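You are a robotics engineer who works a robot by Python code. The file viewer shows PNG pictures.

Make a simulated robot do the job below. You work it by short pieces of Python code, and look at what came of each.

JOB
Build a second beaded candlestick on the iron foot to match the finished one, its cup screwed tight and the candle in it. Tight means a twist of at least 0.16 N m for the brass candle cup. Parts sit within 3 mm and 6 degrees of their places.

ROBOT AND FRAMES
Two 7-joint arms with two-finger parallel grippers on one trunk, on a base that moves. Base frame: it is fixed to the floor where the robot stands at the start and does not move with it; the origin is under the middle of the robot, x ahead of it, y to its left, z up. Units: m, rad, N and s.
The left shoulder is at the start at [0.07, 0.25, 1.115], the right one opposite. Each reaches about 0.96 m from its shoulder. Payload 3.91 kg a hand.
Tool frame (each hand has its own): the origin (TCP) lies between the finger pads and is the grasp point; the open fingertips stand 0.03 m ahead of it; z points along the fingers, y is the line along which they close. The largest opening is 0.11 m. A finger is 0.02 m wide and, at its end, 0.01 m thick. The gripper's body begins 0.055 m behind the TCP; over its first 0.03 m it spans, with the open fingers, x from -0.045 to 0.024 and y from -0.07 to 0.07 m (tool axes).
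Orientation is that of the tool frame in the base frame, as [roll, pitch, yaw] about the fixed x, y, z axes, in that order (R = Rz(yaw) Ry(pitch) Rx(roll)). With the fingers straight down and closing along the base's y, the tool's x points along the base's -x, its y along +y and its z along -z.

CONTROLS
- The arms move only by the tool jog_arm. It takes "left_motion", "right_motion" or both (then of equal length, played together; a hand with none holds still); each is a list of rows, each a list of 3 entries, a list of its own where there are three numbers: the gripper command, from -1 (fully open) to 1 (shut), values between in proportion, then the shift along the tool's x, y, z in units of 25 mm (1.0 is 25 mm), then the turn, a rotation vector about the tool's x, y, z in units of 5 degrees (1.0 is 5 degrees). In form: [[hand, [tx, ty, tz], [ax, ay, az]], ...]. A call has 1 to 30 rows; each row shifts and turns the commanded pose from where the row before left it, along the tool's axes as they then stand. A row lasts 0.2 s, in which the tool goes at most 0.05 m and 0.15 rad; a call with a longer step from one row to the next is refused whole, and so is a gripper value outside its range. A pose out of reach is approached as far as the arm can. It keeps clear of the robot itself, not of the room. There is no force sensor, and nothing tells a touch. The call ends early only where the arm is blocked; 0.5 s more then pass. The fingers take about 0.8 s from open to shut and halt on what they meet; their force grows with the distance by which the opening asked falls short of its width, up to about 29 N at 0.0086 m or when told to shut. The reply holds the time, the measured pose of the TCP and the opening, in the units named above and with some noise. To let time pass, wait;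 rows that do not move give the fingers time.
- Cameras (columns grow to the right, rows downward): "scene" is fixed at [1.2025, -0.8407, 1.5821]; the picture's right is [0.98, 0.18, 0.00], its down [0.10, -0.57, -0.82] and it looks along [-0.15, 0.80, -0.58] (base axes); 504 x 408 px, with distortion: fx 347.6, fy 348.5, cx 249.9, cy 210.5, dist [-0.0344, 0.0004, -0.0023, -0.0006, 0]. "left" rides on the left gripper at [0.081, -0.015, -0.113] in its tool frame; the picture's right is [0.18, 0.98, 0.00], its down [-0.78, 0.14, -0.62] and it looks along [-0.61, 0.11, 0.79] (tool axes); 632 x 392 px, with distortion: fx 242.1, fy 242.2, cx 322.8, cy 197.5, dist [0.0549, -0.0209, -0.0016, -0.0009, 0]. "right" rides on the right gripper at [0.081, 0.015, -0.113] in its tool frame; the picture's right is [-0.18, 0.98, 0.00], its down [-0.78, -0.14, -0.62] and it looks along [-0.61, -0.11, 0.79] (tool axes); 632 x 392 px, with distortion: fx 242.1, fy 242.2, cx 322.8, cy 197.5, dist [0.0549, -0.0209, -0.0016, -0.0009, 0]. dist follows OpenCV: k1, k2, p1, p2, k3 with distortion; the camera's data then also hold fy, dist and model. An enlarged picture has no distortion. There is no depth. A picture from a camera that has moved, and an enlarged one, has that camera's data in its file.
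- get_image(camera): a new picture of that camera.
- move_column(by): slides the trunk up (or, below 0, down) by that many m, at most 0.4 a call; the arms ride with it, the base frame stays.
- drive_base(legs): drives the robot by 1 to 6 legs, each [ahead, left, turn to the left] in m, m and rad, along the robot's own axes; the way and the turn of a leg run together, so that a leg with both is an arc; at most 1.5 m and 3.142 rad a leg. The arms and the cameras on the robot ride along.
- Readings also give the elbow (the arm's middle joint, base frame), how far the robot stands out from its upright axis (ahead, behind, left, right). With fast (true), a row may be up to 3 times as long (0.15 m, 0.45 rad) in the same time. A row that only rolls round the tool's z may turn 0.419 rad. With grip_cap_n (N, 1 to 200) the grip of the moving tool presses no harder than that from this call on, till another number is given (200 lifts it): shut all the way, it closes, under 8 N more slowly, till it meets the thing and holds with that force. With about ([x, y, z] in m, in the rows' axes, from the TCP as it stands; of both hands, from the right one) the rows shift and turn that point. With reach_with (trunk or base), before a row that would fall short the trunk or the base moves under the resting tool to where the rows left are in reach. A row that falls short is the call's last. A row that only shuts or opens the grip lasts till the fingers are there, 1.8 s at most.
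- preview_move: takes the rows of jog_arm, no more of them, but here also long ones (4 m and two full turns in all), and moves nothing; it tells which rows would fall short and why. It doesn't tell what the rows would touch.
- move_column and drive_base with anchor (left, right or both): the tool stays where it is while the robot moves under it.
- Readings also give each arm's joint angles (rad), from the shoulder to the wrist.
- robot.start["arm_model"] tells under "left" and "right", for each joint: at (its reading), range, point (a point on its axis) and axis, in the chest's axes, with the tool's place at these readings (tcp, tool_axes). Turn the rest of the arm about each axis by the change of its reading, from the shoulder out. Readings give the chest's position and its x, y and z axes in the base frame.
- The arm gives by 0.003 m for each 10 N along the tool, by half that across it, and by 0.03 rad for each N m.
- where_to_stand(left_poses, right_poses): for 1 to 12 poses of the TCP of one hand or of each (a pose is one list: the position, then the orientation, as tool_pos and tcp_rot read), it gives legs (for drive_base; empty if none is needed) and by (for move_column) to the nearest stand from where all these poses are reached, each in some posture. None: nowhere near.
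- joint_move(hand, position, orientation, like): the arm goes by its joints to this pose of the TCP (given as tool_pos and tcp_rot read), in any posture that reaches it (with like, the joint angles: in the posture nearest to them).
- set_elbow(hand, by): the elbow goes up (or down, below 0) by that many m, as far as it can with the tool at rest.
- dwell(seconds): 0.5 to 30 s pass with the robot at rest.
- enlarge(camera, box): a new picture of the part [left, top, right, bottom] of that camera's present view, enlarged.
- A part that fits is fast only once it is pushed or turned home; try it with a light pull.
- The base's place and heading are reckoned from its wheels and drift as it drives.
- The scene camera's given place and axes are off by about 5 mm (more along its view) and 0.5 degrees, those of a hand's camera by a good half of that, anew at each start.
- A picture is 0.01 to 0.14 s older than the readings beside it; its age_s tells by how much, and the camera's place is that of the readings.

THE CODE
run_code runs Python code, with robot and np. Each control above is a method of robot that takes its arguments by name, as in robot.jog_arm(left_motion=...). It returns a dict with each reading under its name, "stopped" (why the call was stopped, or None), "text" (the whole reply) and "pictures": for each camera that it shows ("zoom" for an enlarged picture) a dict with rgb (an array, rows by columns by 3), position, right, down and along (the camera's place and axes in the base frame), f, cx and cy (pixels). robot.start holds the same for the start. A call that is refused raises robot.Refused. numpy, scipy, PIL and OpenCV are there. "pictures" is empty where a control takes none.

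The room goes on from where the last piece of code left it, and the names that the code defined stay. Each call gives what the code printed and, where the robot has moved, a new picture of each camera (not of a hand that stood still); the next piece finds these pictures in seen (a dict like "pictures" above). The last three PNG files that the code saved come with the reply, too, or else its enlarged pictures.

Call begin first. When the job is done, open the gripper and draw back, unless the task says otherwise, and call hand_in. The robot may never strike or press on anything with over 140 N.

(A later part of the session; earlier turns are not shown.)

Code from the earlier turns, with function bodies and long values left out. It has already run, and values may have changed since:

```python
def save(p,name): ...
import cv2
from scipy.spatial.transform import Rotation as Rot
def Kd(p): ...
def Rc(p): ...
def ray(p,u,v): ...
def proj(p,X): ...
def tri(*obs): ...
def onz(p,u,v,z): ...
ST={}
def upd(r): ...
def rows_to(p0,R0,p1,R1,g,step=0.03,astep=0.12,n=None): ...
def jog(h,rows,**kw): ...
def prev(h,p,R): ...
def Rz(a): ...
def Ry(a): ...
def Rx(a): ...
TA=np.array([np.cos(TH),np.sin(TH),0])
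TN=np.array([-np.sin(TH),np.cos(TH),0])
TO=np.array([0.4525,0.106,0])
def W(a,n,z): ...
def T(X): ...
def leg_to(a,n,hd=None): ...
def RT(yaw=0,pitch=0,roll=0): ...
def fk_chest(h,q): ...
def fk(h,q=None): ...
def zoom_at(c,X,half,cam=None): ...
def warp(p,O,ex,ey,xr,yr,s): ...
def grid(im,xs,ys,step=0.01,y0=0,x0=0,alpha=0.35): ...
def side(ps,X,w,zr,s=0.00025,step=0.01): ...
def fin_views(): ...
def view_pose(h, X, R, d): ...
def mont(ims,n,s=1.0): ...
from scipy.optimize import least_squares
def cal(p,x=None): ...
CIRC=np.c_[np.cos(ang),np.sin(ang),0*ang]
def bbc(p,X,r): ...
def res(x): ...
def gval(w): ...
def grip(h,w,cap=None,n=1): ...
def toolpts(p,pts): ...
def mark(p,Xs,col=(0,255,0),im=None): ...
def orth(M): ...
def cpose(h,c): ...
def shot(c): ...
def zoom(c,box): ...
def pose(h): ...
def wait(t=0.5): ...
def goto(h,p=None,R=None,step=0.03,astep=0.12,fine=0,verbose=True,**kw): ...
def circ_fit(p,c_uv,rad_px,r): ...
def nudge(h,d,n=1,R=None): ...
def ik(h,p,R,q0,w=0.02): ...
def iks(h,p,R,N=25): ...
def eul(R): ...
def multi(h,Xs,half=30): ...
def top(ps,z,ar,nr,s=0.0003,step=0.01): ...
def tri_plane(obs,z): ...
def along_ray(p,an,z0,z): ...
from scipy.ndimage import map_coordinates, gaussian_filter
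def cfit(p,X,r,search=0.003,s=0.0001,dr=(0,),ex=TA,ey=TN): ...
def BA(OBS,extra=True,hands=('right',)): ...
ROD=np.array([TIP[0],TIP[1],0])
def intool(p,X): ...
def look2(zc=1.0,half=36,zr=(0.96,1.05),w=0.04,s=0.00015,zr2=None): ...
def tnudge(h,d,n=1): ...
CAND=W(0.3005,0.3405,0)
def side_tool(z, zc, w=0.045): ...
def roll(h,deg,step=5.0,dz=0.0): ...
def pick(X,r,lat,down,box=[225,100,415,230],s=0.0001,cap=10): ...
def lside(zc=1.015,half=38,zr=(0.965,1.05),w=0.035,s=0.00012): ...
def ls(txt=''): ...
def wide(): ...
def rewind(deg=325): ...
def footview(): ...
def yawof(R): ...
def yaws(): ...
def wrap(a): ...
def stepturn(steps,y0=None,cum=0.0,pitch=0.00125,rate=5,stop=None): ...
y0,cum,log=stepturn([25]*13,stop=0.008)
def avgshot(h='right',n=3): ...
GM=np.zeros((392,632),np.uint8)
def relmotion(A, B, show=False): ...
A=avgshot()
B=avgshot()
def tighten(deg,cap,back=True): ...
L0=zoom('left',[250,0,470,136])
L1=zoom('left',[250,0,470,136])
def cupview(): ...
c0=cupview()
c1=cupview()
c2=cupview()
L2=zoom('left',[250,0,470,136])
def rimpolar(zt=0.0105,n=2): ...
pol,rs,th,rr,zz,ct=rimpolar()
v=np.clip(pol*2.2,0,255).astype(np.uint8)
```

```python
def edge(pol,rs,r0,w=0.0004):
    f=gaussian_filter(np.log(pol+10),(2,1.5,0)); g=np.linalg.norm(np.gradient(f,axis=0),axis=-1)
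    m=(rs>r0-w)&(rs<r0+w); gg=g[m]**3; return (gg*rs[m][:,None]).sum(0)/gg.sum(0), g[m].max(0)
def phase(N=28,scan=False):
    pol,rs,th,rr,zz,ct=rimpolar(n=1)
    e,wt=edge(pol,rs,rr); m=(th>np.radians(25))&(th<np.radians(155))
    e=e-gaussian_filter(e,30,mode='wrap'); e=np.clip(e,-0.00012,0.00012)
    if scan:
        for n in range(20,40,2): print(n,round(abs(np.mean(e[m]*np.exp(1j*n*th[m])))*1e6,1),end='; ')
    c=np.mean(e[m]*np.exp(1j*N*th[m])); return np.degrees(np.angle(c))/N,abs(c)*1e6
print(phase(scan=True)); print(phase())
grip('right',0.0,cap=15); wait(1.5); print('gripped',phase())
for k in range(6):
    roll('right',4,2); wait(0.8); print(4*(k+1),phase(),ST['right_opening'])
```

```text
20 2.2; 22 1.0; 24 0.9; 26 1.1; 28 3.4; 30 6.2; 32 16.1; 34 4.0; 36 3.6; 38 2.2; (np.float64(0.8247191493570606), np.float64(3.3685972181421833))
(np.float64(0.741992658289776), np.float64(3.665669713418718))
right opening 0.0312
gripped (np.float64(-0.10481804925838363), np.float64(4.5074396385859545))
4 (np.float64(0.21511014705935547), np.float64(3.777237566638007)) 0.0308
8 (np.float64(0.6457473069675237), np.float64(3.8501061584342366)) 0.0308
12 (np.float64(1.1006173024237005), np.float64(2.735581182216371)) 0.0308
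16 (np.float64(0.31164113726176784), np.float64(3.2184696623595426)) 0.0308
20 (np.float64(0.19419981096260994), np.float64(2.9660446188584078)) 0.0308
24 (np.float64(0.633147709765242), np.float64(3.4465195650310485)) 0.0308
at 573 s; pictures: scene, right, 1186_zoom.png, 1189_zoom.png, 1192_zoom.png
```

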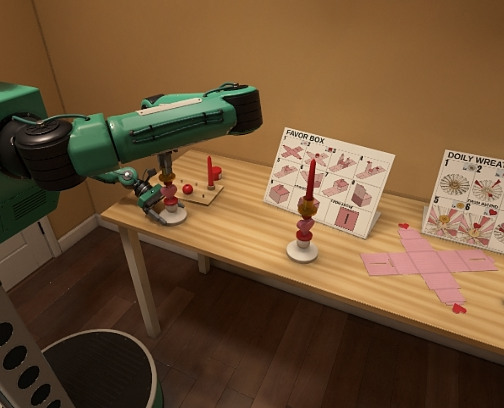

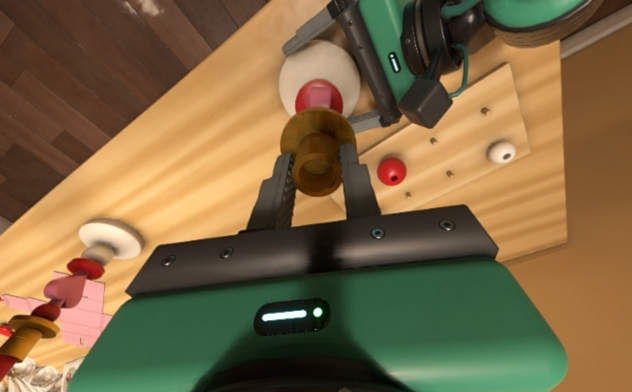

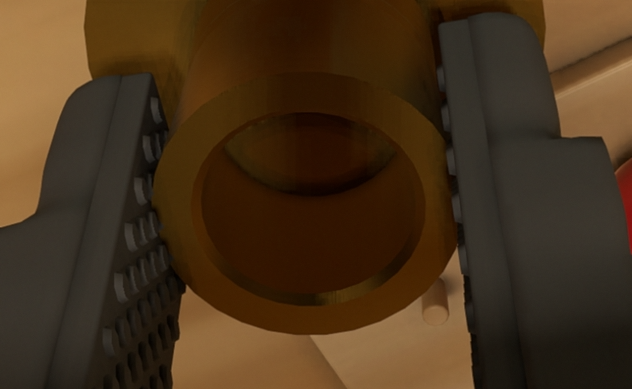

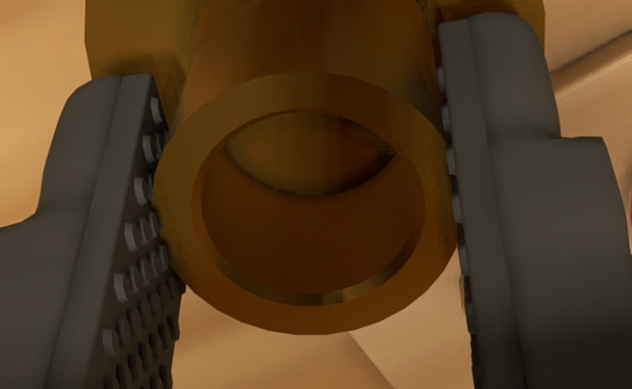

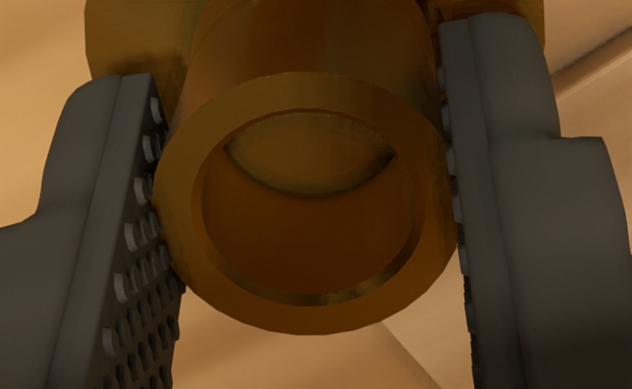

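```python
def steps(n,d=4,dz=True):
    global cumt
    for k in range(n):
        roll('right',d,2,dz=0.00125*d/360 if dz else 0); wait(0.6); cumt+=d
        lag=wrap(yaws()-y0+np.radians(cumt))*1000; ph,am=phase(32)
        print('%5.0f phase %6.2f (%4.1f) lag'%(cumt,ph,am),lag.round(1),ST['right_opening'])
y0=yaws(); cumt=0; print(phase(32))
steps(14)
save(zoom('scene',[135,150,215,230]),'a.png')
```

```text
(np.float64(-4.20666312561362), np.float64(15.955722459030431))
    4 phase  -4.18 (16.7) lag [2.6 4.8 3.4] 0.0308
    8 phase  -4.04 (16.3) lag [-2.9 -1.4  1.5] 0.0308
   12 phase  -3.89 (16.8) lag [1.5 1.4 3. ] 0.0308
   16 phase  -3.93 (16.5) lag [-3.3 -4.7 -3. ] 0.0308
   20 phase  -3.50 (16.3) lag [-0.2  1.1 -0.3] 0.0308
   24 phase  -3.55 (15.4) lag [ 0.1 -0.1  1.3] 0.0308
   28 phase  -3.41 (16.3) lag [-2.7 -3.3 -1.7] 0.0308
   32 phase  -3.51 (15.7) lag [-6.6 -5.5 -3.9] 0.0308
   36 phase  -3.46 (15.2) lag [-5.3 -2.7 -2.3] 0.0308
   40 phase  -3.47 (15.3) lag [-1.9  0.1 -1.2] 0.0308
   44 phase  -3.43 (16.0) lag [-0.1  1.9  1.2] 0.0308
   48 phase  -3.34 (17.3) lag [-4.2 -1.2  0.2] 0.0308
   52 phase  -3.36 (17.5) lag [-4.  -5.4 -2.4] 0.0308
   56 phase  -3.37 (17.3) lag [-1.8 -1.8 -1.4] 0.0308
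at 591 s; pictures: scene, right, a.png
```

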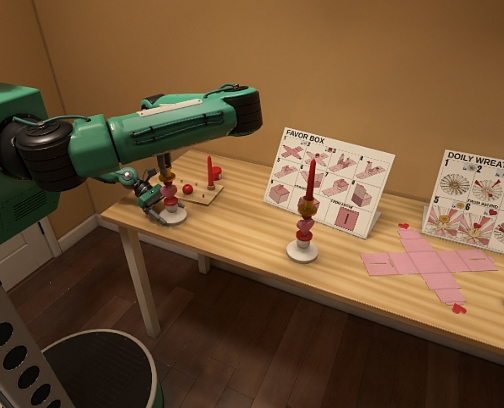

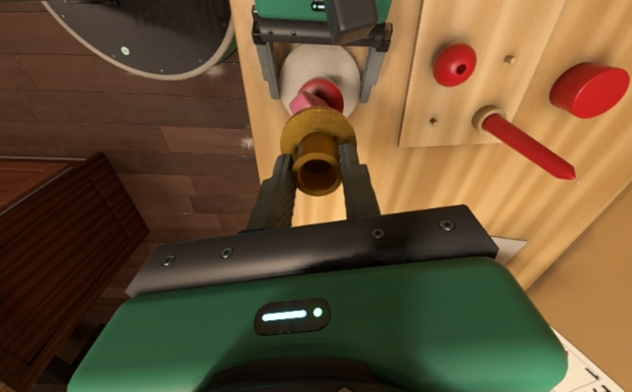

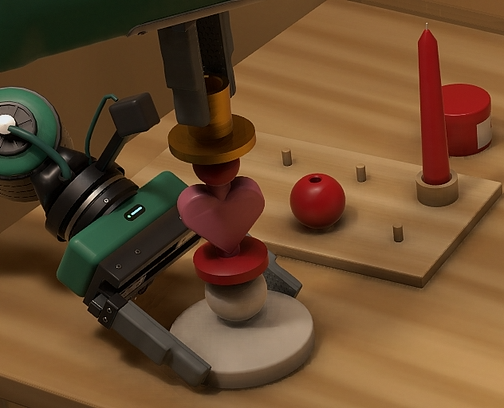

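```python
steps(16); print(ST['right_joint angles'])
save(zoom('scene',[135,150,215,230]),'a.png')
```

```text
60 phase  -3.33 (17.4) lag [-4.1 -2.  -2.4] 0.0308
   64 phase  -3.36 (17.1) lag [1.1 0.8 1. ] 0.0308
   68 phase  -2.99 (15.6) lag [-4.3 -5.4 -3.6] 0.0308
   72 phase  -3.27 (16.8) lag [0.8 1.5 1.8] 0.0308
   76 phase  -3.12 (16.6) lag [-5.2 -4.7 -3.9] 0.0308
   80 phase  -2.98 (17.0) lag [-0.8 -1.9  0.9] 0.0308
   84 phase  -2.92 (17.0) lag [-6.6 -4.1 -3.7] 0.0308
   88 phase  -3.08 (17.3) lag [-0.6 -0.3  0.8] 0.0308
   92 phase  -2.49 (15.8) lag [0.8 1.5 2.4] 0.0308
   96 phase  -2.73 (16.3) lag [-5.9 -6.7 -4.8] 0.0308
  100 phase  -2.72 (16.1) lag [-2.8 -1.9  0.3] 0.0308
  104 phase  -2.92 (17.0) lag [-4.8 -2.  -1.2] 0.0308
  108 phase  -3.58 (10.9) lag [0.4 0.8 3.8] 0.0308
  112 phase  -2.88 (12.4) lag [-2.5 -1.4 -0.9] 0.0308
  116 phase  -2.76 (14.3) lag [-5.2 -1.6 -1.2] 0.0308
  120 phase  -2.68 (16.3) lag [-2.9 -1.8 -1. ] 0.0308
[1.665, 0.705, -1.831, 2.009, -1.593, 1.358, 0.632]
at 611 s; pictures: scene, right, a.png
```

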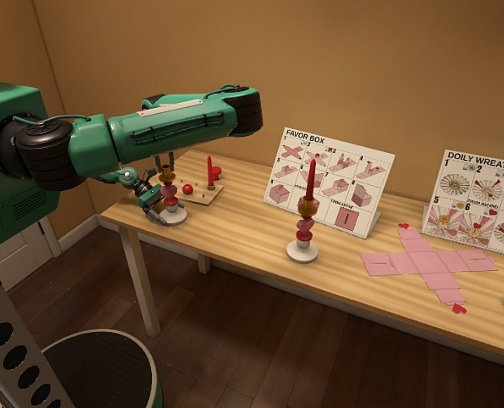

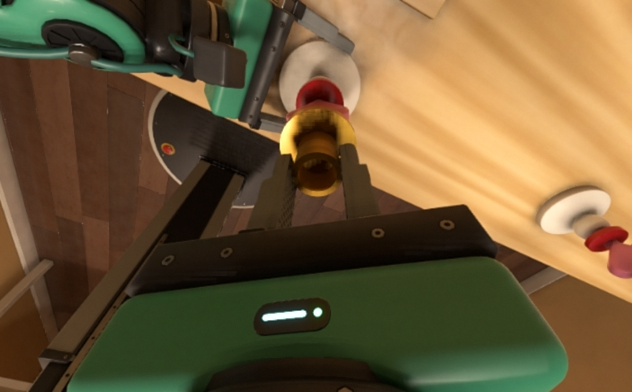

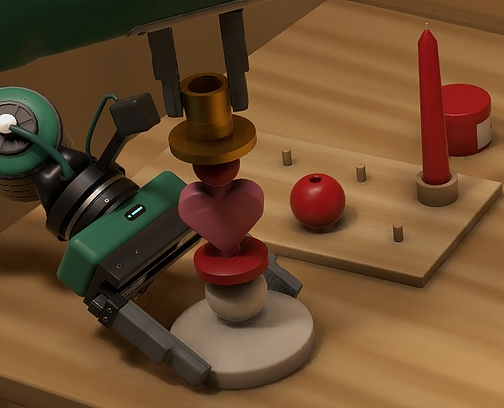

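```python
def steps(n,d=4,dz=True,maxslip=2.0):
    global cumt
    last=phase(32)[0]; bad=0
    for k in range(n):
        roll('right',d,2,dz=0.00125*d/360 if dz else 0); wait(0.6); cumt+=d
        lag=wrap(yaws()-y0+np.radians(cumt))*1000; ph,am=phase(32); dp=(ph-last+5.625)%11.25-5.625; last=ph
        print('%5.0f phase %6.2f slip %5.2f (%4.1f) lag'%(cumt,ph,dp,am),lag.round(1),ST['right_opening'])
        bad=bad+1 if abs(dp)>maxslip else 0
        if bad>=2: return True
    return False
sl=steps(30); print(sl,ST['right_joint angles'])
save(zoom('scene',[135,150,215,230]),'a.png')
```

```text
124 phase  -2.29 slip  0.43 (15.8) lag [-3.4 -2.   0.8] 0.0308
  128 phase  -2.43 slip -0.13 (14.8) lag [-3.6 -2.2  0.3] 0.0308
  132 phase  -1.83 slip  0.60 (14.4) lag [-2.1 -3.4 -0.3] 0.0308
  136 phase  -1.16 slip  0.67 (15.5) lag [-3.5 -2.5 -1.7] 0.031
  140 phase  -0.13 slip  1.02 (12.6) lag [-5.  -1.7 -1.4] 0.0312
  144 phase   1.06 slip  1.19 (11.8) lag [-4.5 -2.9 -2.4] 0.0313
  148 phase   3.10 slip  2.04 (15.2) lag [-2.6 -2.1  1.2] 0.0319
  152 phase   5.22 slip  2.12 (16.2) lag [-4.8 -3.3 -2.3] 0.0319
True [1.679, 0.702, -1.834, 2.007, -1.576, 1.361, 1.189]
at 622 s; pictures: scene, right, a.png
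```

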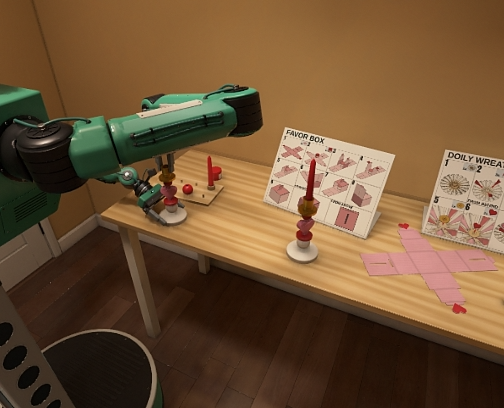

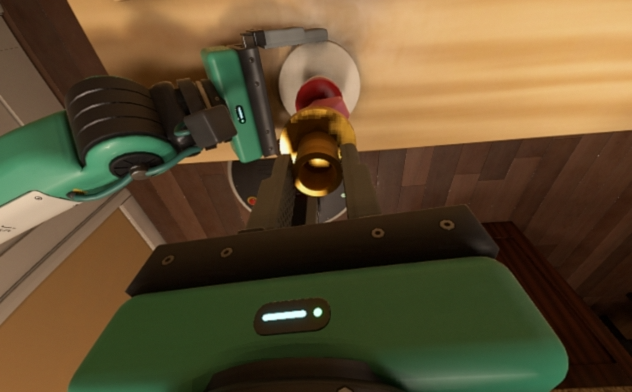

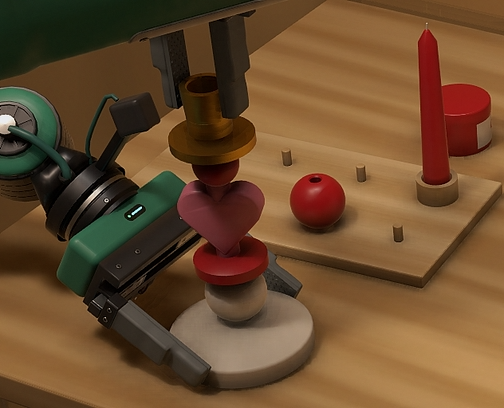

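```python
L3=zoom('left',[250,0,470,136])
sl=steps(8,dz=False,maxslip=3.6); print(sl,ST['right_joint angles'])
L4=zoom('left',[250,0,470,136])
save(mont([L2['rgb'],L3['rgb'],L4['rgb'],footview()],2),'a.png')
```

```text
156 phase  -4.41 slip  1.64 (17.6) lag [2.6 3.5 4.7] 0.0317
  160 phase  -2.10 slip  2.31 (15.7) lag [-0.6  2.3  1.5] 0.0319
  164 phase   0.98 slip  3.08 (18.5) lag [-1.5 -0.8  0.2] 0.0319
  168 phase   3.48 slip  2.50 (15.8) lag [1.  4.  3.1] 0.0319
  172 phase  -3.58 slip  4.20 (16.1) lag [-2.7 -2.2 -1.8] 0.0321
  176 phase   0.64 slip  4.21 (17.4) lag [-2.9 -0.4 -0.9] 0.0317
True [1.667, 0.705, -1.833, 2.007, -1.587, 1.358, 1.606]
at 630 s; pictures: scene, right, a.png
```

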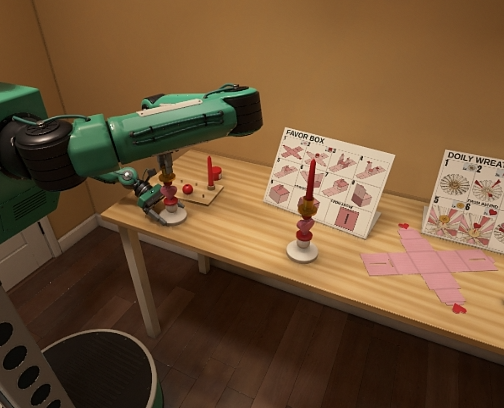

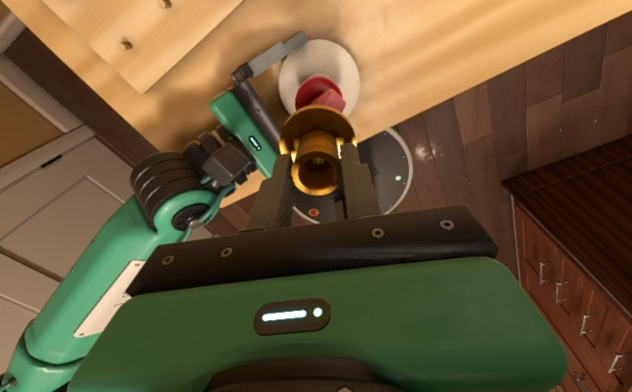

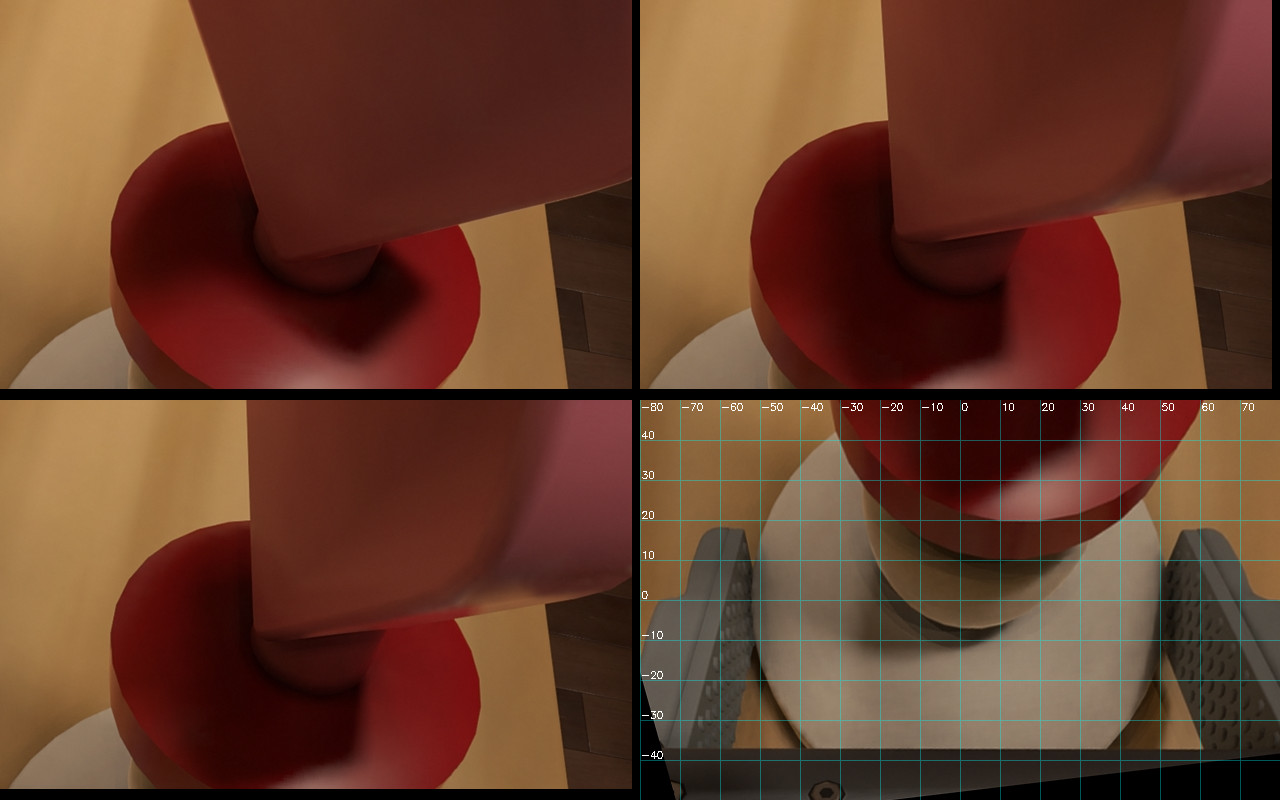

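```python
def rimuv():
    z=zoom('right',[256,135,382,213]); ex,ey=-z['tR'][:,1],-z['tR'][:,0]
    Xc,rr,sc_,o=cfit(z,z['tp']+z['tR']@[-0.001,0,0.0105],0.0166,search=0.007,s=0.0001,dr=(-0.0003,0,0.0003,0.0006),ex=ex,ey=ey)
    return intool(z,Xc)*1000,rr*1000
grip('right',0.046); wait(0.6)
roll('right',-200,20); tnudge('right',[0,0,-0.003]); wait(1.0); print(ST['right_joint angles'])
grip('right',0.0,cap=15); wait(1.5); A=avgshot(); print(rimuv())
for k in range(8):
    tnudge('right',[0,0,0.001]); wait(0.8); B=avgshot(n=1); print(k+1,rimuv(),ST['right_opening'],end=' '); relmotion(A,B)
grip('right',0.046); wait(1.0); C=avgshot(); print('released',rimuv(),end=' '); relmotion(A,C)
```

```text
right opening 0.0465
[1.689, 0.7, -1.847, 2.007, -1.573, 1.353, -1.881]
right opening 0.0315
(array([ 2.1,  0.8, 10.5]), 16.299999999999997)
1 (array([ 2.1,  0.8, 10.5]), 16.299999999999997) 0.0315 moved mm [ 0.04  0.08 -0.02] turned mrad [0.03 0.07 0.14] px 43122 rms 0.002
2 (array([ 2.1,  0.8, 10.5]), 16.299999999999997) 0.0315 moved mm [-0.01 -0.18 -0.24] turned mrad [1.7  0.22 0.45] px 43122 rms 0.0025
3 (array([ 1.9,  0.8, 10.5]), 16.299999999999997) 0.0315 moved mm [-0.28 -0.61 -0.83] turned mrad [ 3.63 -0.34  1.33] px 43122 rms 0.0035
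4 (array([ 1. ,  0.6, 10.5]), 16.299999999999997) 0.0315 moved mm [-0.07 -1.6  -2.64] turned mrad [ 6.51 -0.55  3.37] px 43122 rms 0.0073
5 (array([ 0.4,  0.5, 10.5]), 16.299999999999997) 0.0315 moved mm [-0.18 -2.3  -4.24] turned mrad [ 9.07 -1.44  5.43] px 43122 rms 0.0103
6 (array([-0.2,  0.4, 10.5]), 16.6) 0.0317 moved mm [-0.55 -2.67 -5.76] turned mrad [10.46 -3.11  5.52] px 43122 rms 0.0129
7 (array([-0.8,  0.2, 10.5]), 16.6) 0.0314 moved mm [-0.96 -3.67 -7.41] turned mrad [14.3  -5.09  6.13] px 43122 rms 0.0151
8 (array([-1.4,  0.1, 10.5]), 16.6) 0.0315 moved mm [ 0.09 -4.36 -8.19] turned mrad [15.02 -3.1   7.83] px 43122 rms 0.0173
right opening 0.0465
released (array([-3.3, -0.5, 10.5]), 17.2) moved mm [ -2.58  -5.19 -14.33] turned mrad [ 21.33 -11.55   6.41] px 43122 rms 0.0238
at 649 s; pictures: scene, right, 1422_zoom.png, 1426_zoom.png, 1432_zoom.png
```

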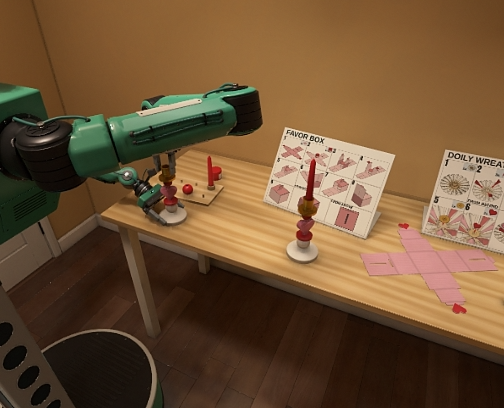

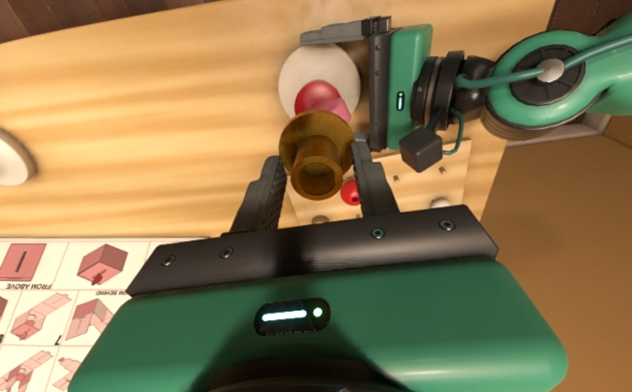

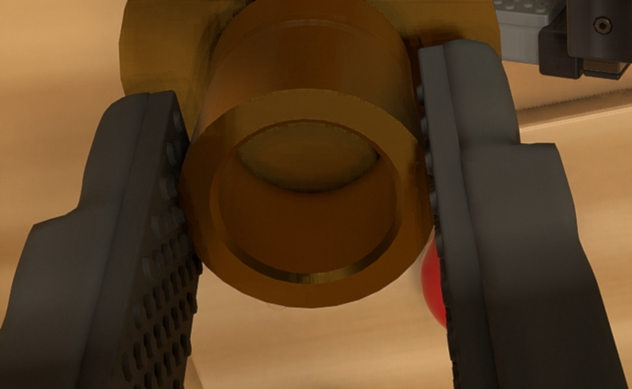

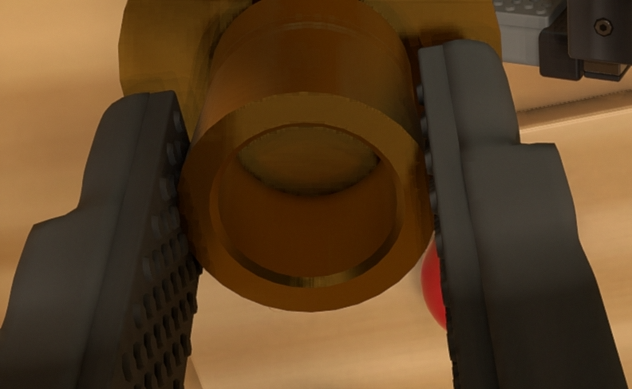

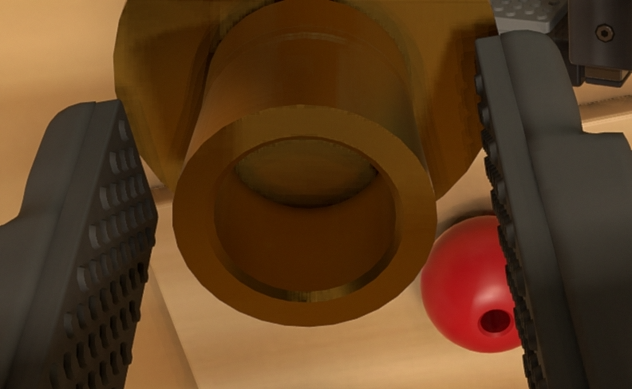

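```python
def rimpolar(zt=0.0055,n=1):
    z=zoom('right',[266,146,371,211]); zz=z; rgb=z['rgb'].astype(np.float32)
    ex,ey=-z['tR'][:,1],-z['tR'][:,0]
    Xc,rr,sc_,o=cfit(zz,z['tp']+z['tR']@[0,0,zt],0.0166,s=0.0001,dr=(-0.0002,0,0.0002),ex=ex,ey=ey)
    th=np.linspace(0,2*np.pi,1440,endpoint=False); rs=np.arange(0.0095,0.018,0.00002)
    P=Xc+(rs[:,None,None]*(np.cos(th)[None,:,None]*ex+np.sin(th)[None,:,None]*ey))
    uv=proj(z,P.reshape(-1,3)).reshape(len(rs),len(th),2).astype(np.float32)
    return cv2.remap(rgb,uv[...,0],uv[...,1],cv2.INTER_CUBIC),rs,th,rr,zz,intool(z,Xc)
print(rimpolar()[5]*1000)
F0=footview()
grip('left',0.0,cap=200); grip('right',0.0,cap=200); wait(1.5)
y0=yaws(); cumt=0; print(phase(32))
sl=steps(20,dz=False,maxslip=3.7); print(sl,ST['right_joint angles'])
L5=zoom('left',[250,0,470,136])
save(mont([L4['rgb'],L5['rgb'],F0,footview()],2),'a.png')
```

```text
[-0.2  0.1  5.5]
left opening 0.1019
right opening 0.0311
(np.float64(1.982228379685913), np.float64(15.007375713830479))
    4 phase   2.02 slip  0.04 (14.4) lag [-2.  -3.2 -2.5] 0.0311
    8 phase   2.14 slip  0.12 (14.6) lag [-0.1 -2.4 -0.6] 0.0311
   12 phase   2.19 slip  0.04 (14.2) lag [-0.6 -1.6 -0.6] 0.0311
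   16 phase   2.08 slip -0.11 (14.6) lag [-0.8 -0.7 -0.8] 0.0311
   20 phase   4.21 slip  2.13 (15.3) lag [8.2 7.1 6.9] 0.0315
   24 phase  -2.81 slip  4.23 (15.7) lag [6.7 4.9 7.3] 0.0315
   28 phase   1.30 slip  4.10 (15.6) lag [3.5 2.7 4.9] 0.032
True [1.67, 0.7, -1.85, 2.009, -1.597, 1.344, -1.395]
at 661 s; pictures: scene, right, a.png
```

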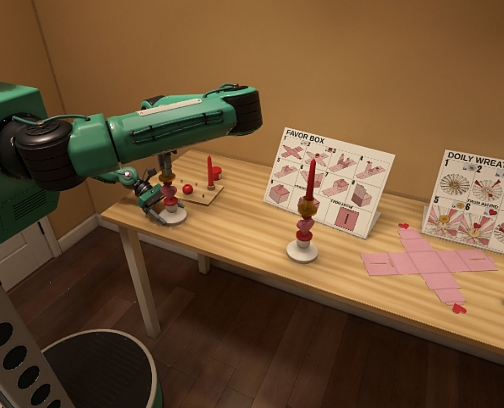

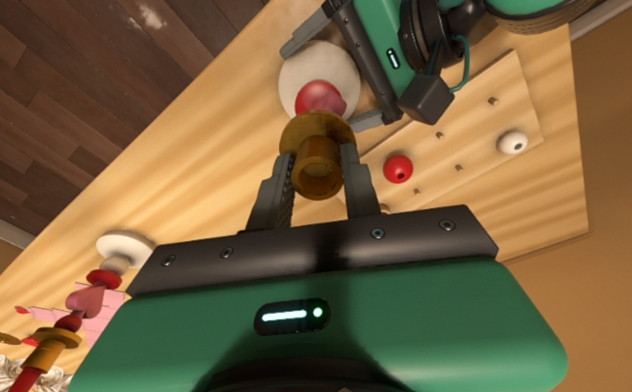

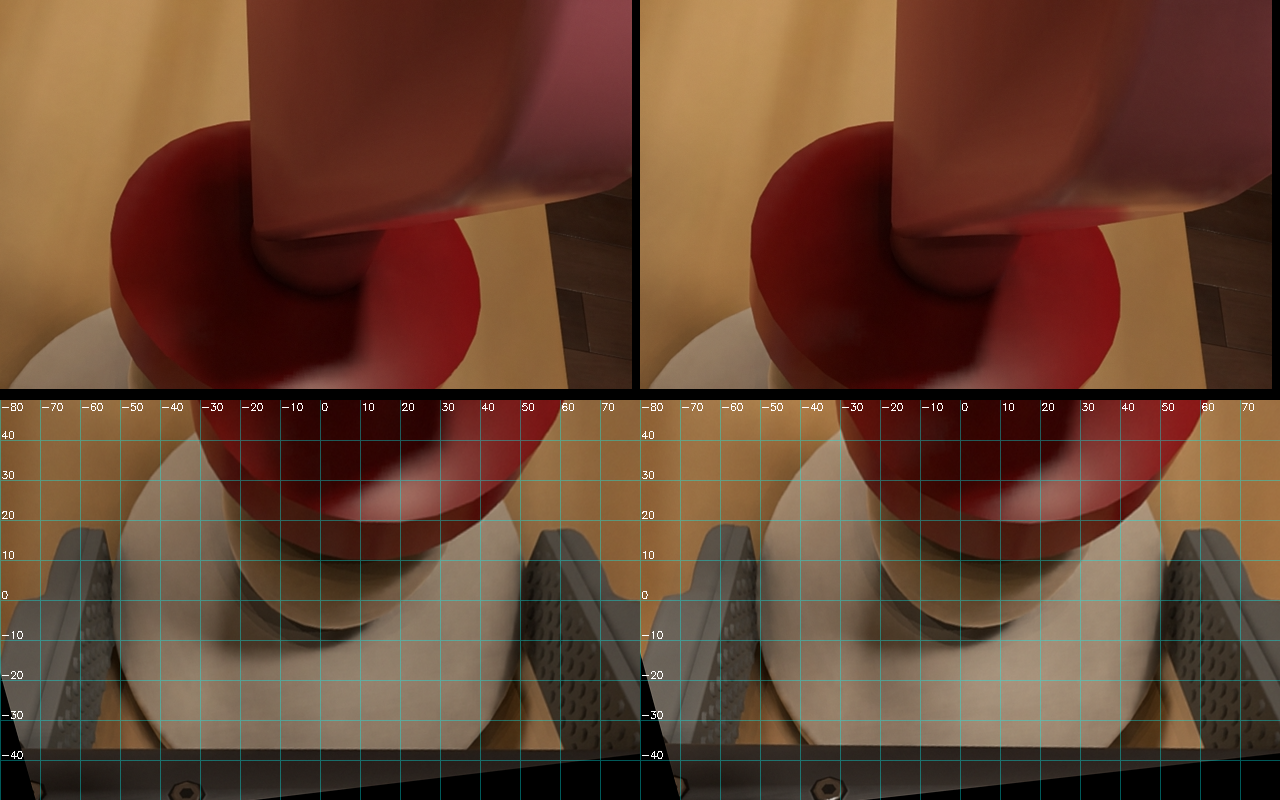

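```python
import inspect
def relmotion(A,B,show=False):
    vv,uu=np.mgrid[0:392,0:632]; K,d=Kd(A)
    xy=cv2.undistortPoints(np.stack([uu,vv],-1).reshape(-1,1,2).astype(np.float32),K,d)[:,0]
    Wd=np.c_[xy,np.ones(len(xy))]@Rc(A).T; t=(0.808-A['position'][2])/np.minimum(Wd[:,2],-1e-3); X=A['position']+Wd*t[:,None]
    a=(X-TO)@TA; n=(X-TO)@TN
    m=(a>0.02)&(a<0.66)&(n>0.02)&(n<0.42)&~((a>0.45)&(n>0.25))
    m=m.reshape(392,632)&(GM>0); m[:6]=0;m[:,:6]=0;m[:,-6:]=0
    ex=np.zeros((392,632),np.uint8)
    def hull(P):
        uv=proj(A,P); cv2.fillConvexPoly(ex,cv2.convexHull(np.clip(uv,-2000,2000).astype(np.int32)),1)
    hull(np.vstack([ROD+[0,0,0.8]+0.075*CIRC,ROD+[0,0,0.98]+0.036*CIRC]))
    hull(np.vstack([CAND+[0,0,0.81]+0.025*CIRC,CAND+[0,0,0.97]+0.015*CIRC]))
    hull(np.array([W(a_,n_,z_) for a_ in(0.05,0.26) for n_ in(0.03,0.19) for z_ in(0.8,0.9)]+[W(a_,n_,1.0) for a_ in(0.05,0.21) for n_ in(0.06,0.16)]))
    m&=ex==0
    def pre(g): g=np.log(g+10); return gaussian_filter(g,1.0)-gaussian_filter(g,6)
    ga,gb=pre(A['g']),pre(B['g']); Xs=X[m.ravel()][::2]; ia=ga[m][::2]; c=A['tp']
    def f(x):
        Y=(Xs-c)@Rot.from_rotvec(x[3:6]).as_matrix()+c-x[:3]
        Z=(Y-A['position'])@np.linalg.inv(Rc(A)).T; px=Z[:,0]/Z[:,2]; py=Z[:,1]/Z[:,2]; r2=px*px+py*py; k=1+d[0]*r2+d[1]*r2*r2
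        u=K[0,0]*(px*k+2*d[2]*px*py+d[3]*(r2+2*px*px))+K[0,2]; v=K[1,1]*(py*k+d[2]*(r2+2*py*py)+2*d[3]*px*py)+K[1,2]
        return map_coordinates(gb,[v,u],order=3,mode='nearest')-ia
    s=least_squares(f,np.zeros(6)+1e-5,x_scale=1e-3,loss='soft_l1',f_scale=0.01)
    print('moved mm',(s.x[:3]*1000).round(2),'turned mrad',(s.x[3:]*1000).round(2),'px',m.sum(),'rms',np.sqrt(np.mean(s.fun**2)).round(4))
    if show: save((A['rgb']*(0.4+0.6*m[...,None])).astype(np.uint8),'m.png')
    return s.x
A=avgshot(); grip('right',0.046); wait(1.0); B=avgshot(); x=relmotion(A,B,True); print('twist',-x[5]/0.03)
for k in range(3):
    p0=phase(32)[0]; x=tighten(4,200); print('   slip',(phase(32)[0]-p0+5.625)%11.25-5.625)
```

```text
right opening 0.0457
moved mm [-0.05 -0.8  -1.44] turned mrad [ 4.01 -4.02 -8.66] px 9455 rms 0.0018
twist 0.2886789865656439
right opening 0.0321
right opening 0.0457
turn 4 cap 200 0.0321 0.0321
moved mm [0.91 1.47 1.27] turned mrad [-5.78 -0.84 -0.54] px 3935 rms 0.0018
   => twist about 0.018 N m
   slip 3.5781822479352954
right opening 0.0317
right opening 0.0456
turn 4 cap 200 0.0317 0.0314
moved mm [ 0.05  0.56 -0.01] turned mrad [-0.3   1.57  0.19] px 9503 rms 0.0038
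   => twist about -0.006 N m
   slip 4.513352636884221
right opening 0.0317
right opening 0.0461
turn 4 cap 200 0.0317 0.0311
moved mm [ 2.07  0.44 -0.37] turned mrad [-1.63  5.72 -4.89] px 15228 rms 0.0061
   => twist about 0.163 N m
   slip 4.3421762274019216
at 681 s; pictures: scene, right, m.png
```

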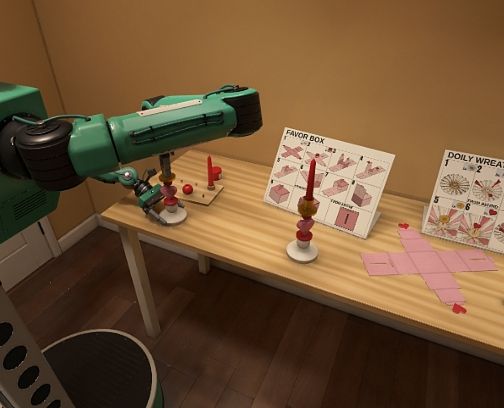

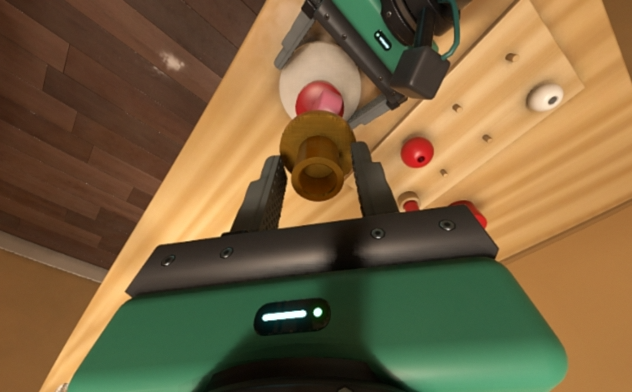

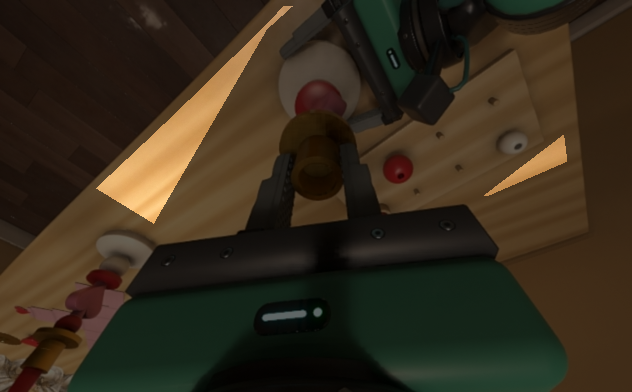

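```python
def wyaw(): return np.degrees(wrap(yawof(pose('right')[1])-yawof(RT())))
def heartview():
    z=zoom('right',[265,62,370,127])
    im,xs,ys=warp(z,ROD+[0,0,0.926],TA,TN,(-0.04,0.04),(-0.04,0.04),0.00015); im=grid(np.clip(im*1.4,0,255).astype(np.uint8),xs,ys,0.005,alpha=0.2)
    d=T(z['position'])-T(ROD); print('camera azimuth',np.degrees(np.arctan2(d[0],-d[1])))
    c=shot('right'); return mont([im,side([c,z],ROD,0.03,(0.84,0.96),0.00022,0.005)],2)
print(wyaw()); roll('right',22,10); wait(0.6); print(wyaw())
save(heartview(),'a.png')
```

```text
-38.0020600267544
-59.9512128794112
camera azimuth -73.14194248329963
at 683 s; pictures: scene, right, a.png
```

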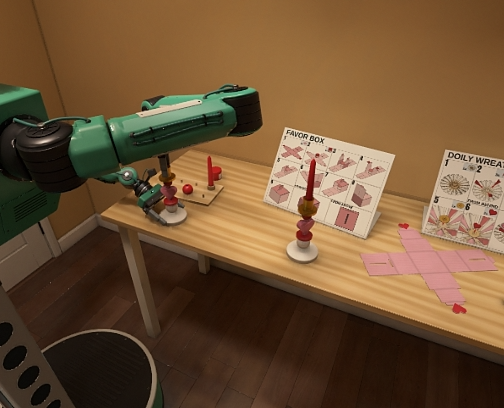

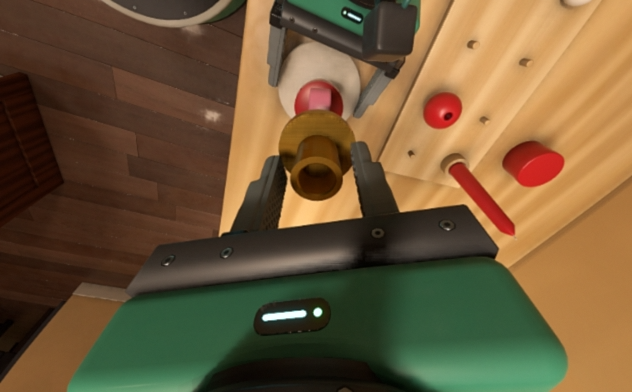

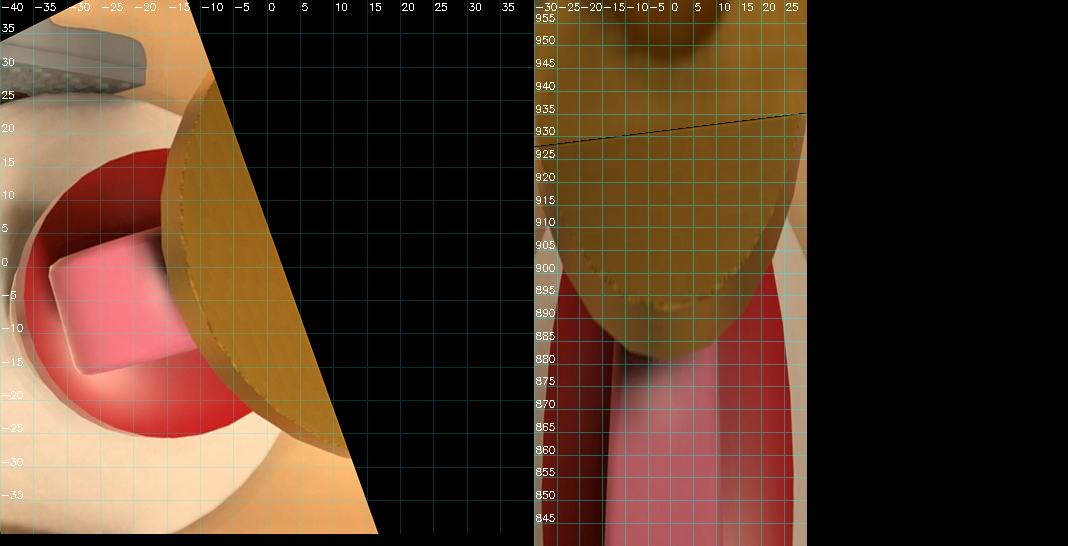

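```python
print(ST['right_joint angles'])
grip('right',0.0,cap=200); wait(1.5)
y0=yaws(); cumt=0; print(phase(32))
sl=steps(8,d=-4,dz=False,maxslip=3.5); print(sl)
L6=zoom('left',[250,0,470,136]); save(mont([L5['rgb'],L6['rgb']],2),'a.png')
```

```text
[1.676, 0.7, -1.848, 2.007, -1.59, 1.347, -0.794]
right opening 0.0317
(np.float64(2.6496696879278594), np.float64(15.312678620447413))
   -4 phase   1.07 slip -1.58 (15.7) lag [1.3 2.2 1.1] 0.0317
   -8 phase  -0.94 slip -2.01 (16.4) lag [-3.1 -1.6 -0.6] 0.0314
  -12 phase  -3.79 slip -2.85 (16.2) lag [ 1.4 -0.4  4.3] 0.0315
  -16 phase   3.77 slip -3.70 (15.7) lag [1.5 1.7 4.3] 0.0311
  -20 phase  -0.14 slip -3.91 (15.2) lag [1.  2.9 2.6] 0.0306
True
at 691 s; pictures: scene, right, a.png
```

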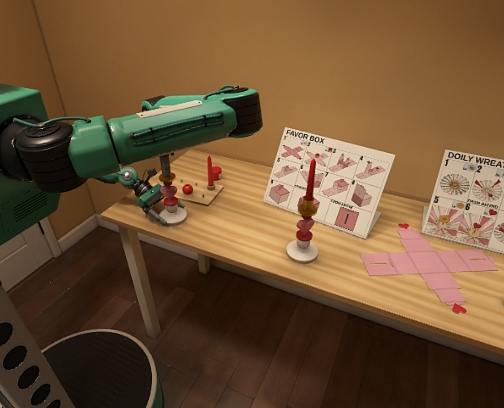

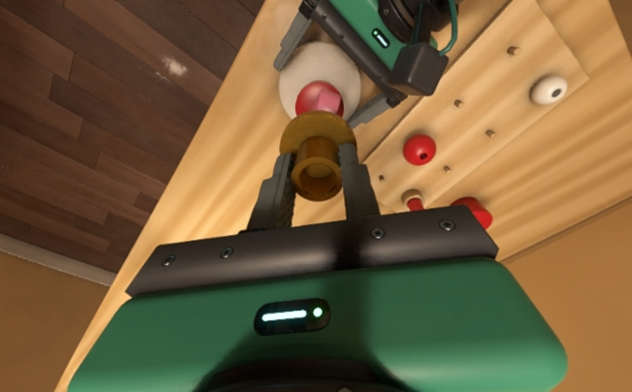

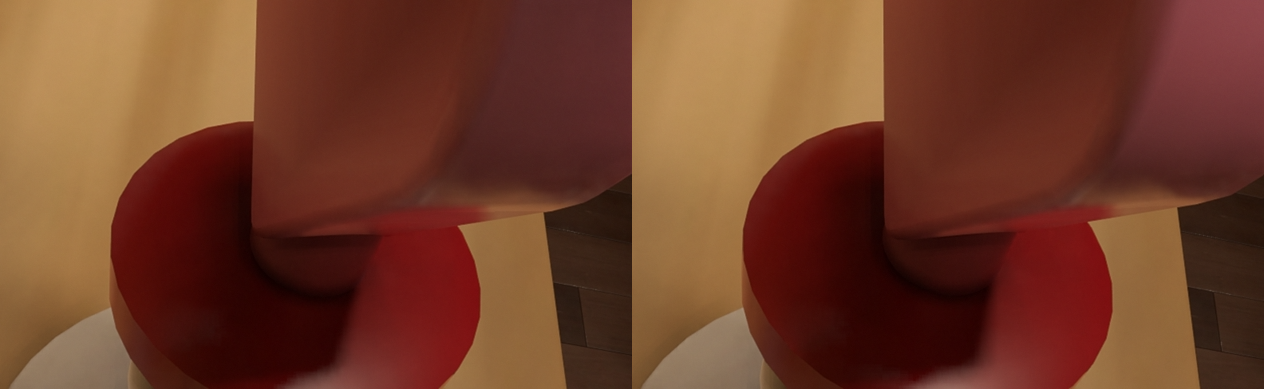

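```python
sl=steps(14,d=-4,dz=False,maxslip=4.6); print(sl,ST['right_joint angles'])
L7=zoom('left',[250,0,470,136]); save(mont([L6['rgb'],L7['rgb']],2),'a.png')
```

```text
-24 phase  -2.05 slip -1.91 (14.7) lag [-0.5 -1.9  1. ] 0.0305
  -28 phase  -2.43 slip -0.38 (15.3) lag [-0.2 -0.7  3.3] 0.0305
  -32 phase  -2.67 slip -0.25 (14.5) lag [1.2 2.5 1.9] 0.0305
  -36 phase  -2.77 slip -0.10 (14.3) lag [2.5 0.7 3.2] 0.0305
  -40 phase  -2.75 slip  0.02 (13.7) lag [ 0.9 -0.1  3.5] 0.0305
  -44 phase  -2.68 slip  0.07 (14.9) lag [2.5 0.1 4.3] 0.0305
  -48 phase  -2.94 slip -0.26 (16.0) lag [-3.6 -2.8 -3.8] 0.0305
  -52 phase  -2.84 slip  0.10 (14.9) lag [0.9 1.4 3.4] 0.0305
  -56 phase  -2.92 slip -0.08 (15.1) lag [-2.3 -2.4 -1.3] 0.0305
  -60 phase  -2.96 slip -0.04 (14.9) lag [-0.1 -1.2  2. ] 0.0305
  -64 phase  -2.76 slip  0.20 (14.7) lag [-0.5 -2.   2.4] 0.0305
  -68 phase  -2.79 slip -0.03 (14.8) lag [-3.9 -2.8 -1.2] 0.0305
  -72 phase  -2.88 slip -0.09 (15.2) lag [1.4 1.4 4.1] 0.0305
  -76 phase  -2.86 slip  0.02 (14.9) lag [ 0.  -2.5 -0.2] 0.0305
False [1.669, 0.702, -1.847, 2.007, -1.595, 1.349, -2.121]
at 709 s; pictures: scene, right, a.png
```

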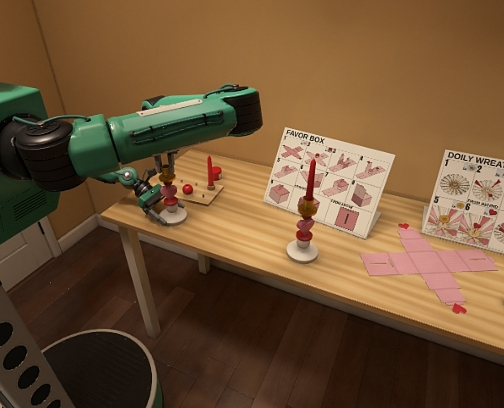

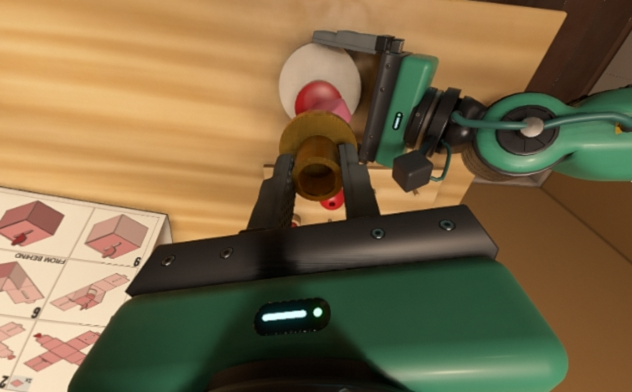

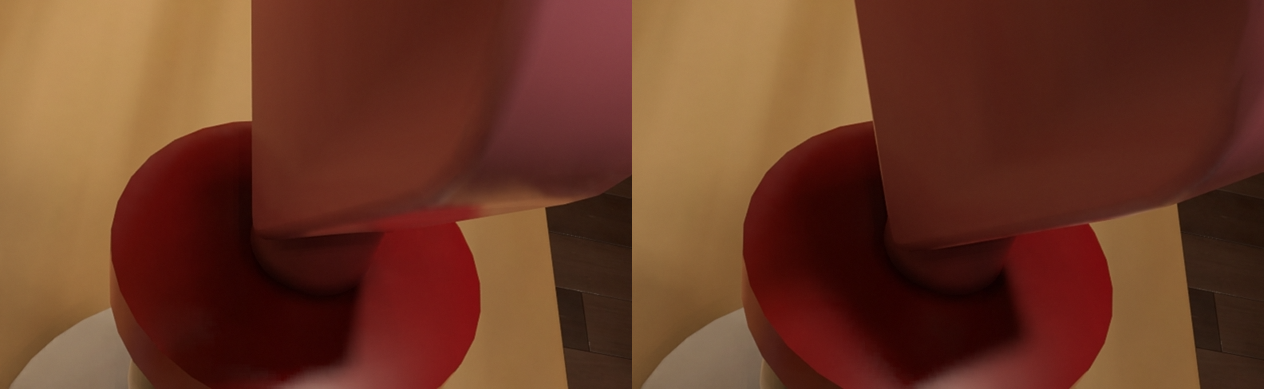

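```python
roll('right',-20,3,dz=-0.0001); wait(0.5); L8=zoom('left',[250,0,470,136]); print(phase(32))
roll('right',-20,3,dz=-0.0002); wait(0.5); L9=zoom('left',[250,0,470,136]); print(phase(32))
grip('right',0.046); wait(0.6)
print(wyaw()); roll('right',wyaw()+32,15); wait(0.6); print(wyaw())
save(mont([L8['rgb'],L9['rgb']],2),'b.png'); save(heartview(),'a.png')
```

```text
(np.float64(-2.9139767119075475), np.float64(14.21927418048881))
(np.float64(-2.769595320257999), np.float64(14.404173639299533))
right opening 0.0456
56.10813027422911
-31.711589434741278
camera azimuth -45.05768806211889
at 717 s; pictures: scene, right, b.png, a.png
```

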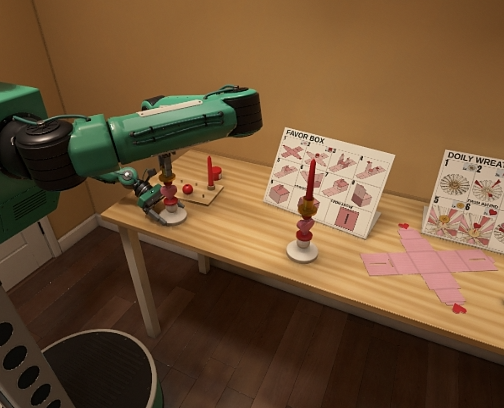

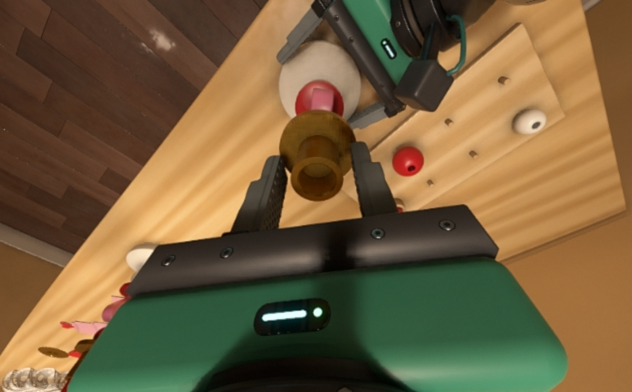

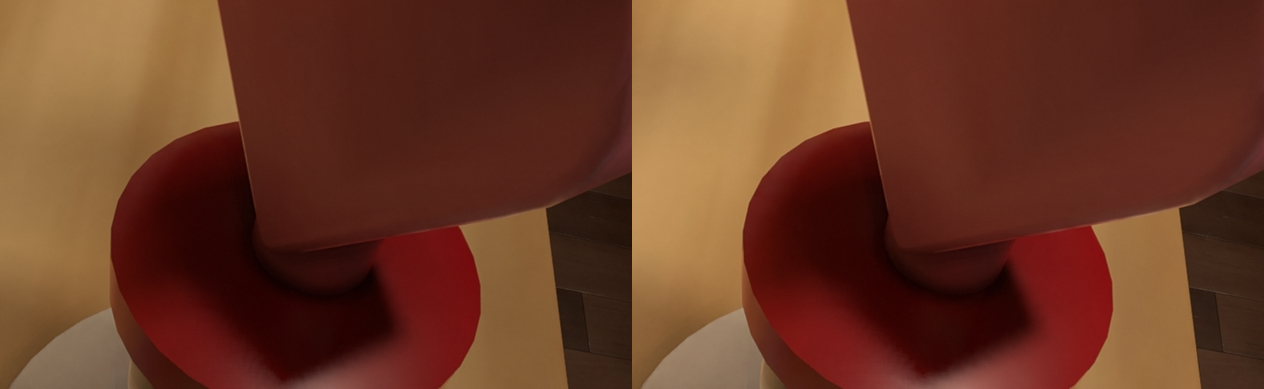

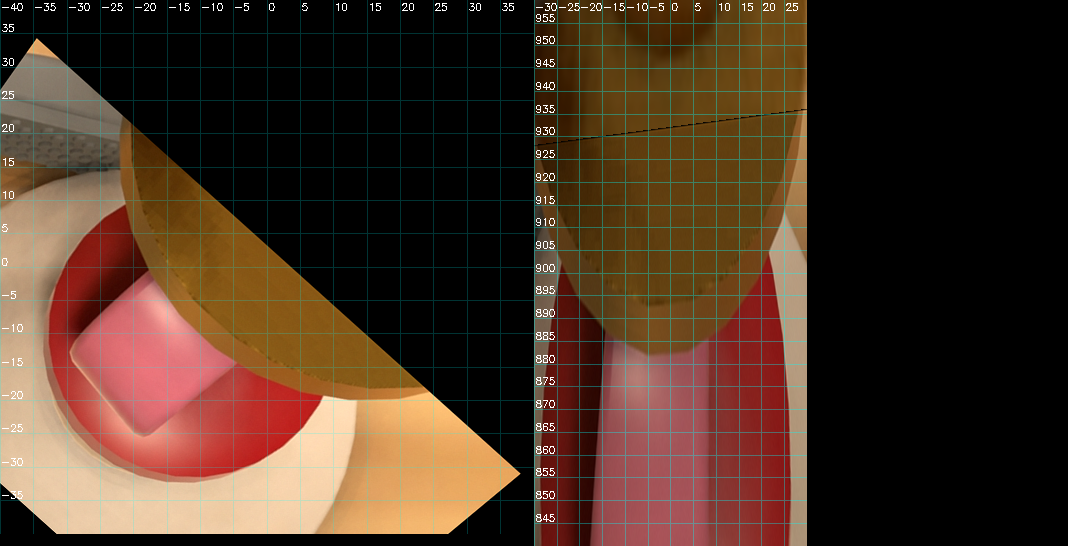

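```python
grip('left',0.11); wait(0.6); print(ST['left_opening'])
tnudge('left',[0,0,-0.10],10)
grip('left',0.0,cap=10)
LP=RT(-90,85,180)
def tip_at(a,n,z): return ROD+a*TA+n*TN+[0,0,z]-LP@[0,0,0.03]
goto('left',tip_at(-0.08,-0.014,0.925),LP)
goto('left',tip_at(-0.04,-0.014,0.925),LP,step=0.012)
roll('right',wyaw()-0,15); wait(0.6)
save(heartview(),'a.png'); save(zoom('scene',[135,150,215,230]),'b.png')
```

```text
left opening 0.1099
0.1099
left opening 0.0289
left at T [0.158  0.0973 0.9277] err mm [-0.49  0.18  0.1 ] deg [ 0.03  0.55 -0.25] open 0.0001
left at T [0.198  0.0975 0.9272] err mm [-0.45  0.38 -0.44] deg [-0.07 -0.5   0.11] open 0.0001
camera azimuth -13.525615794857105
at 732 s; pictures: scene, right, left, a.png, b.png
```

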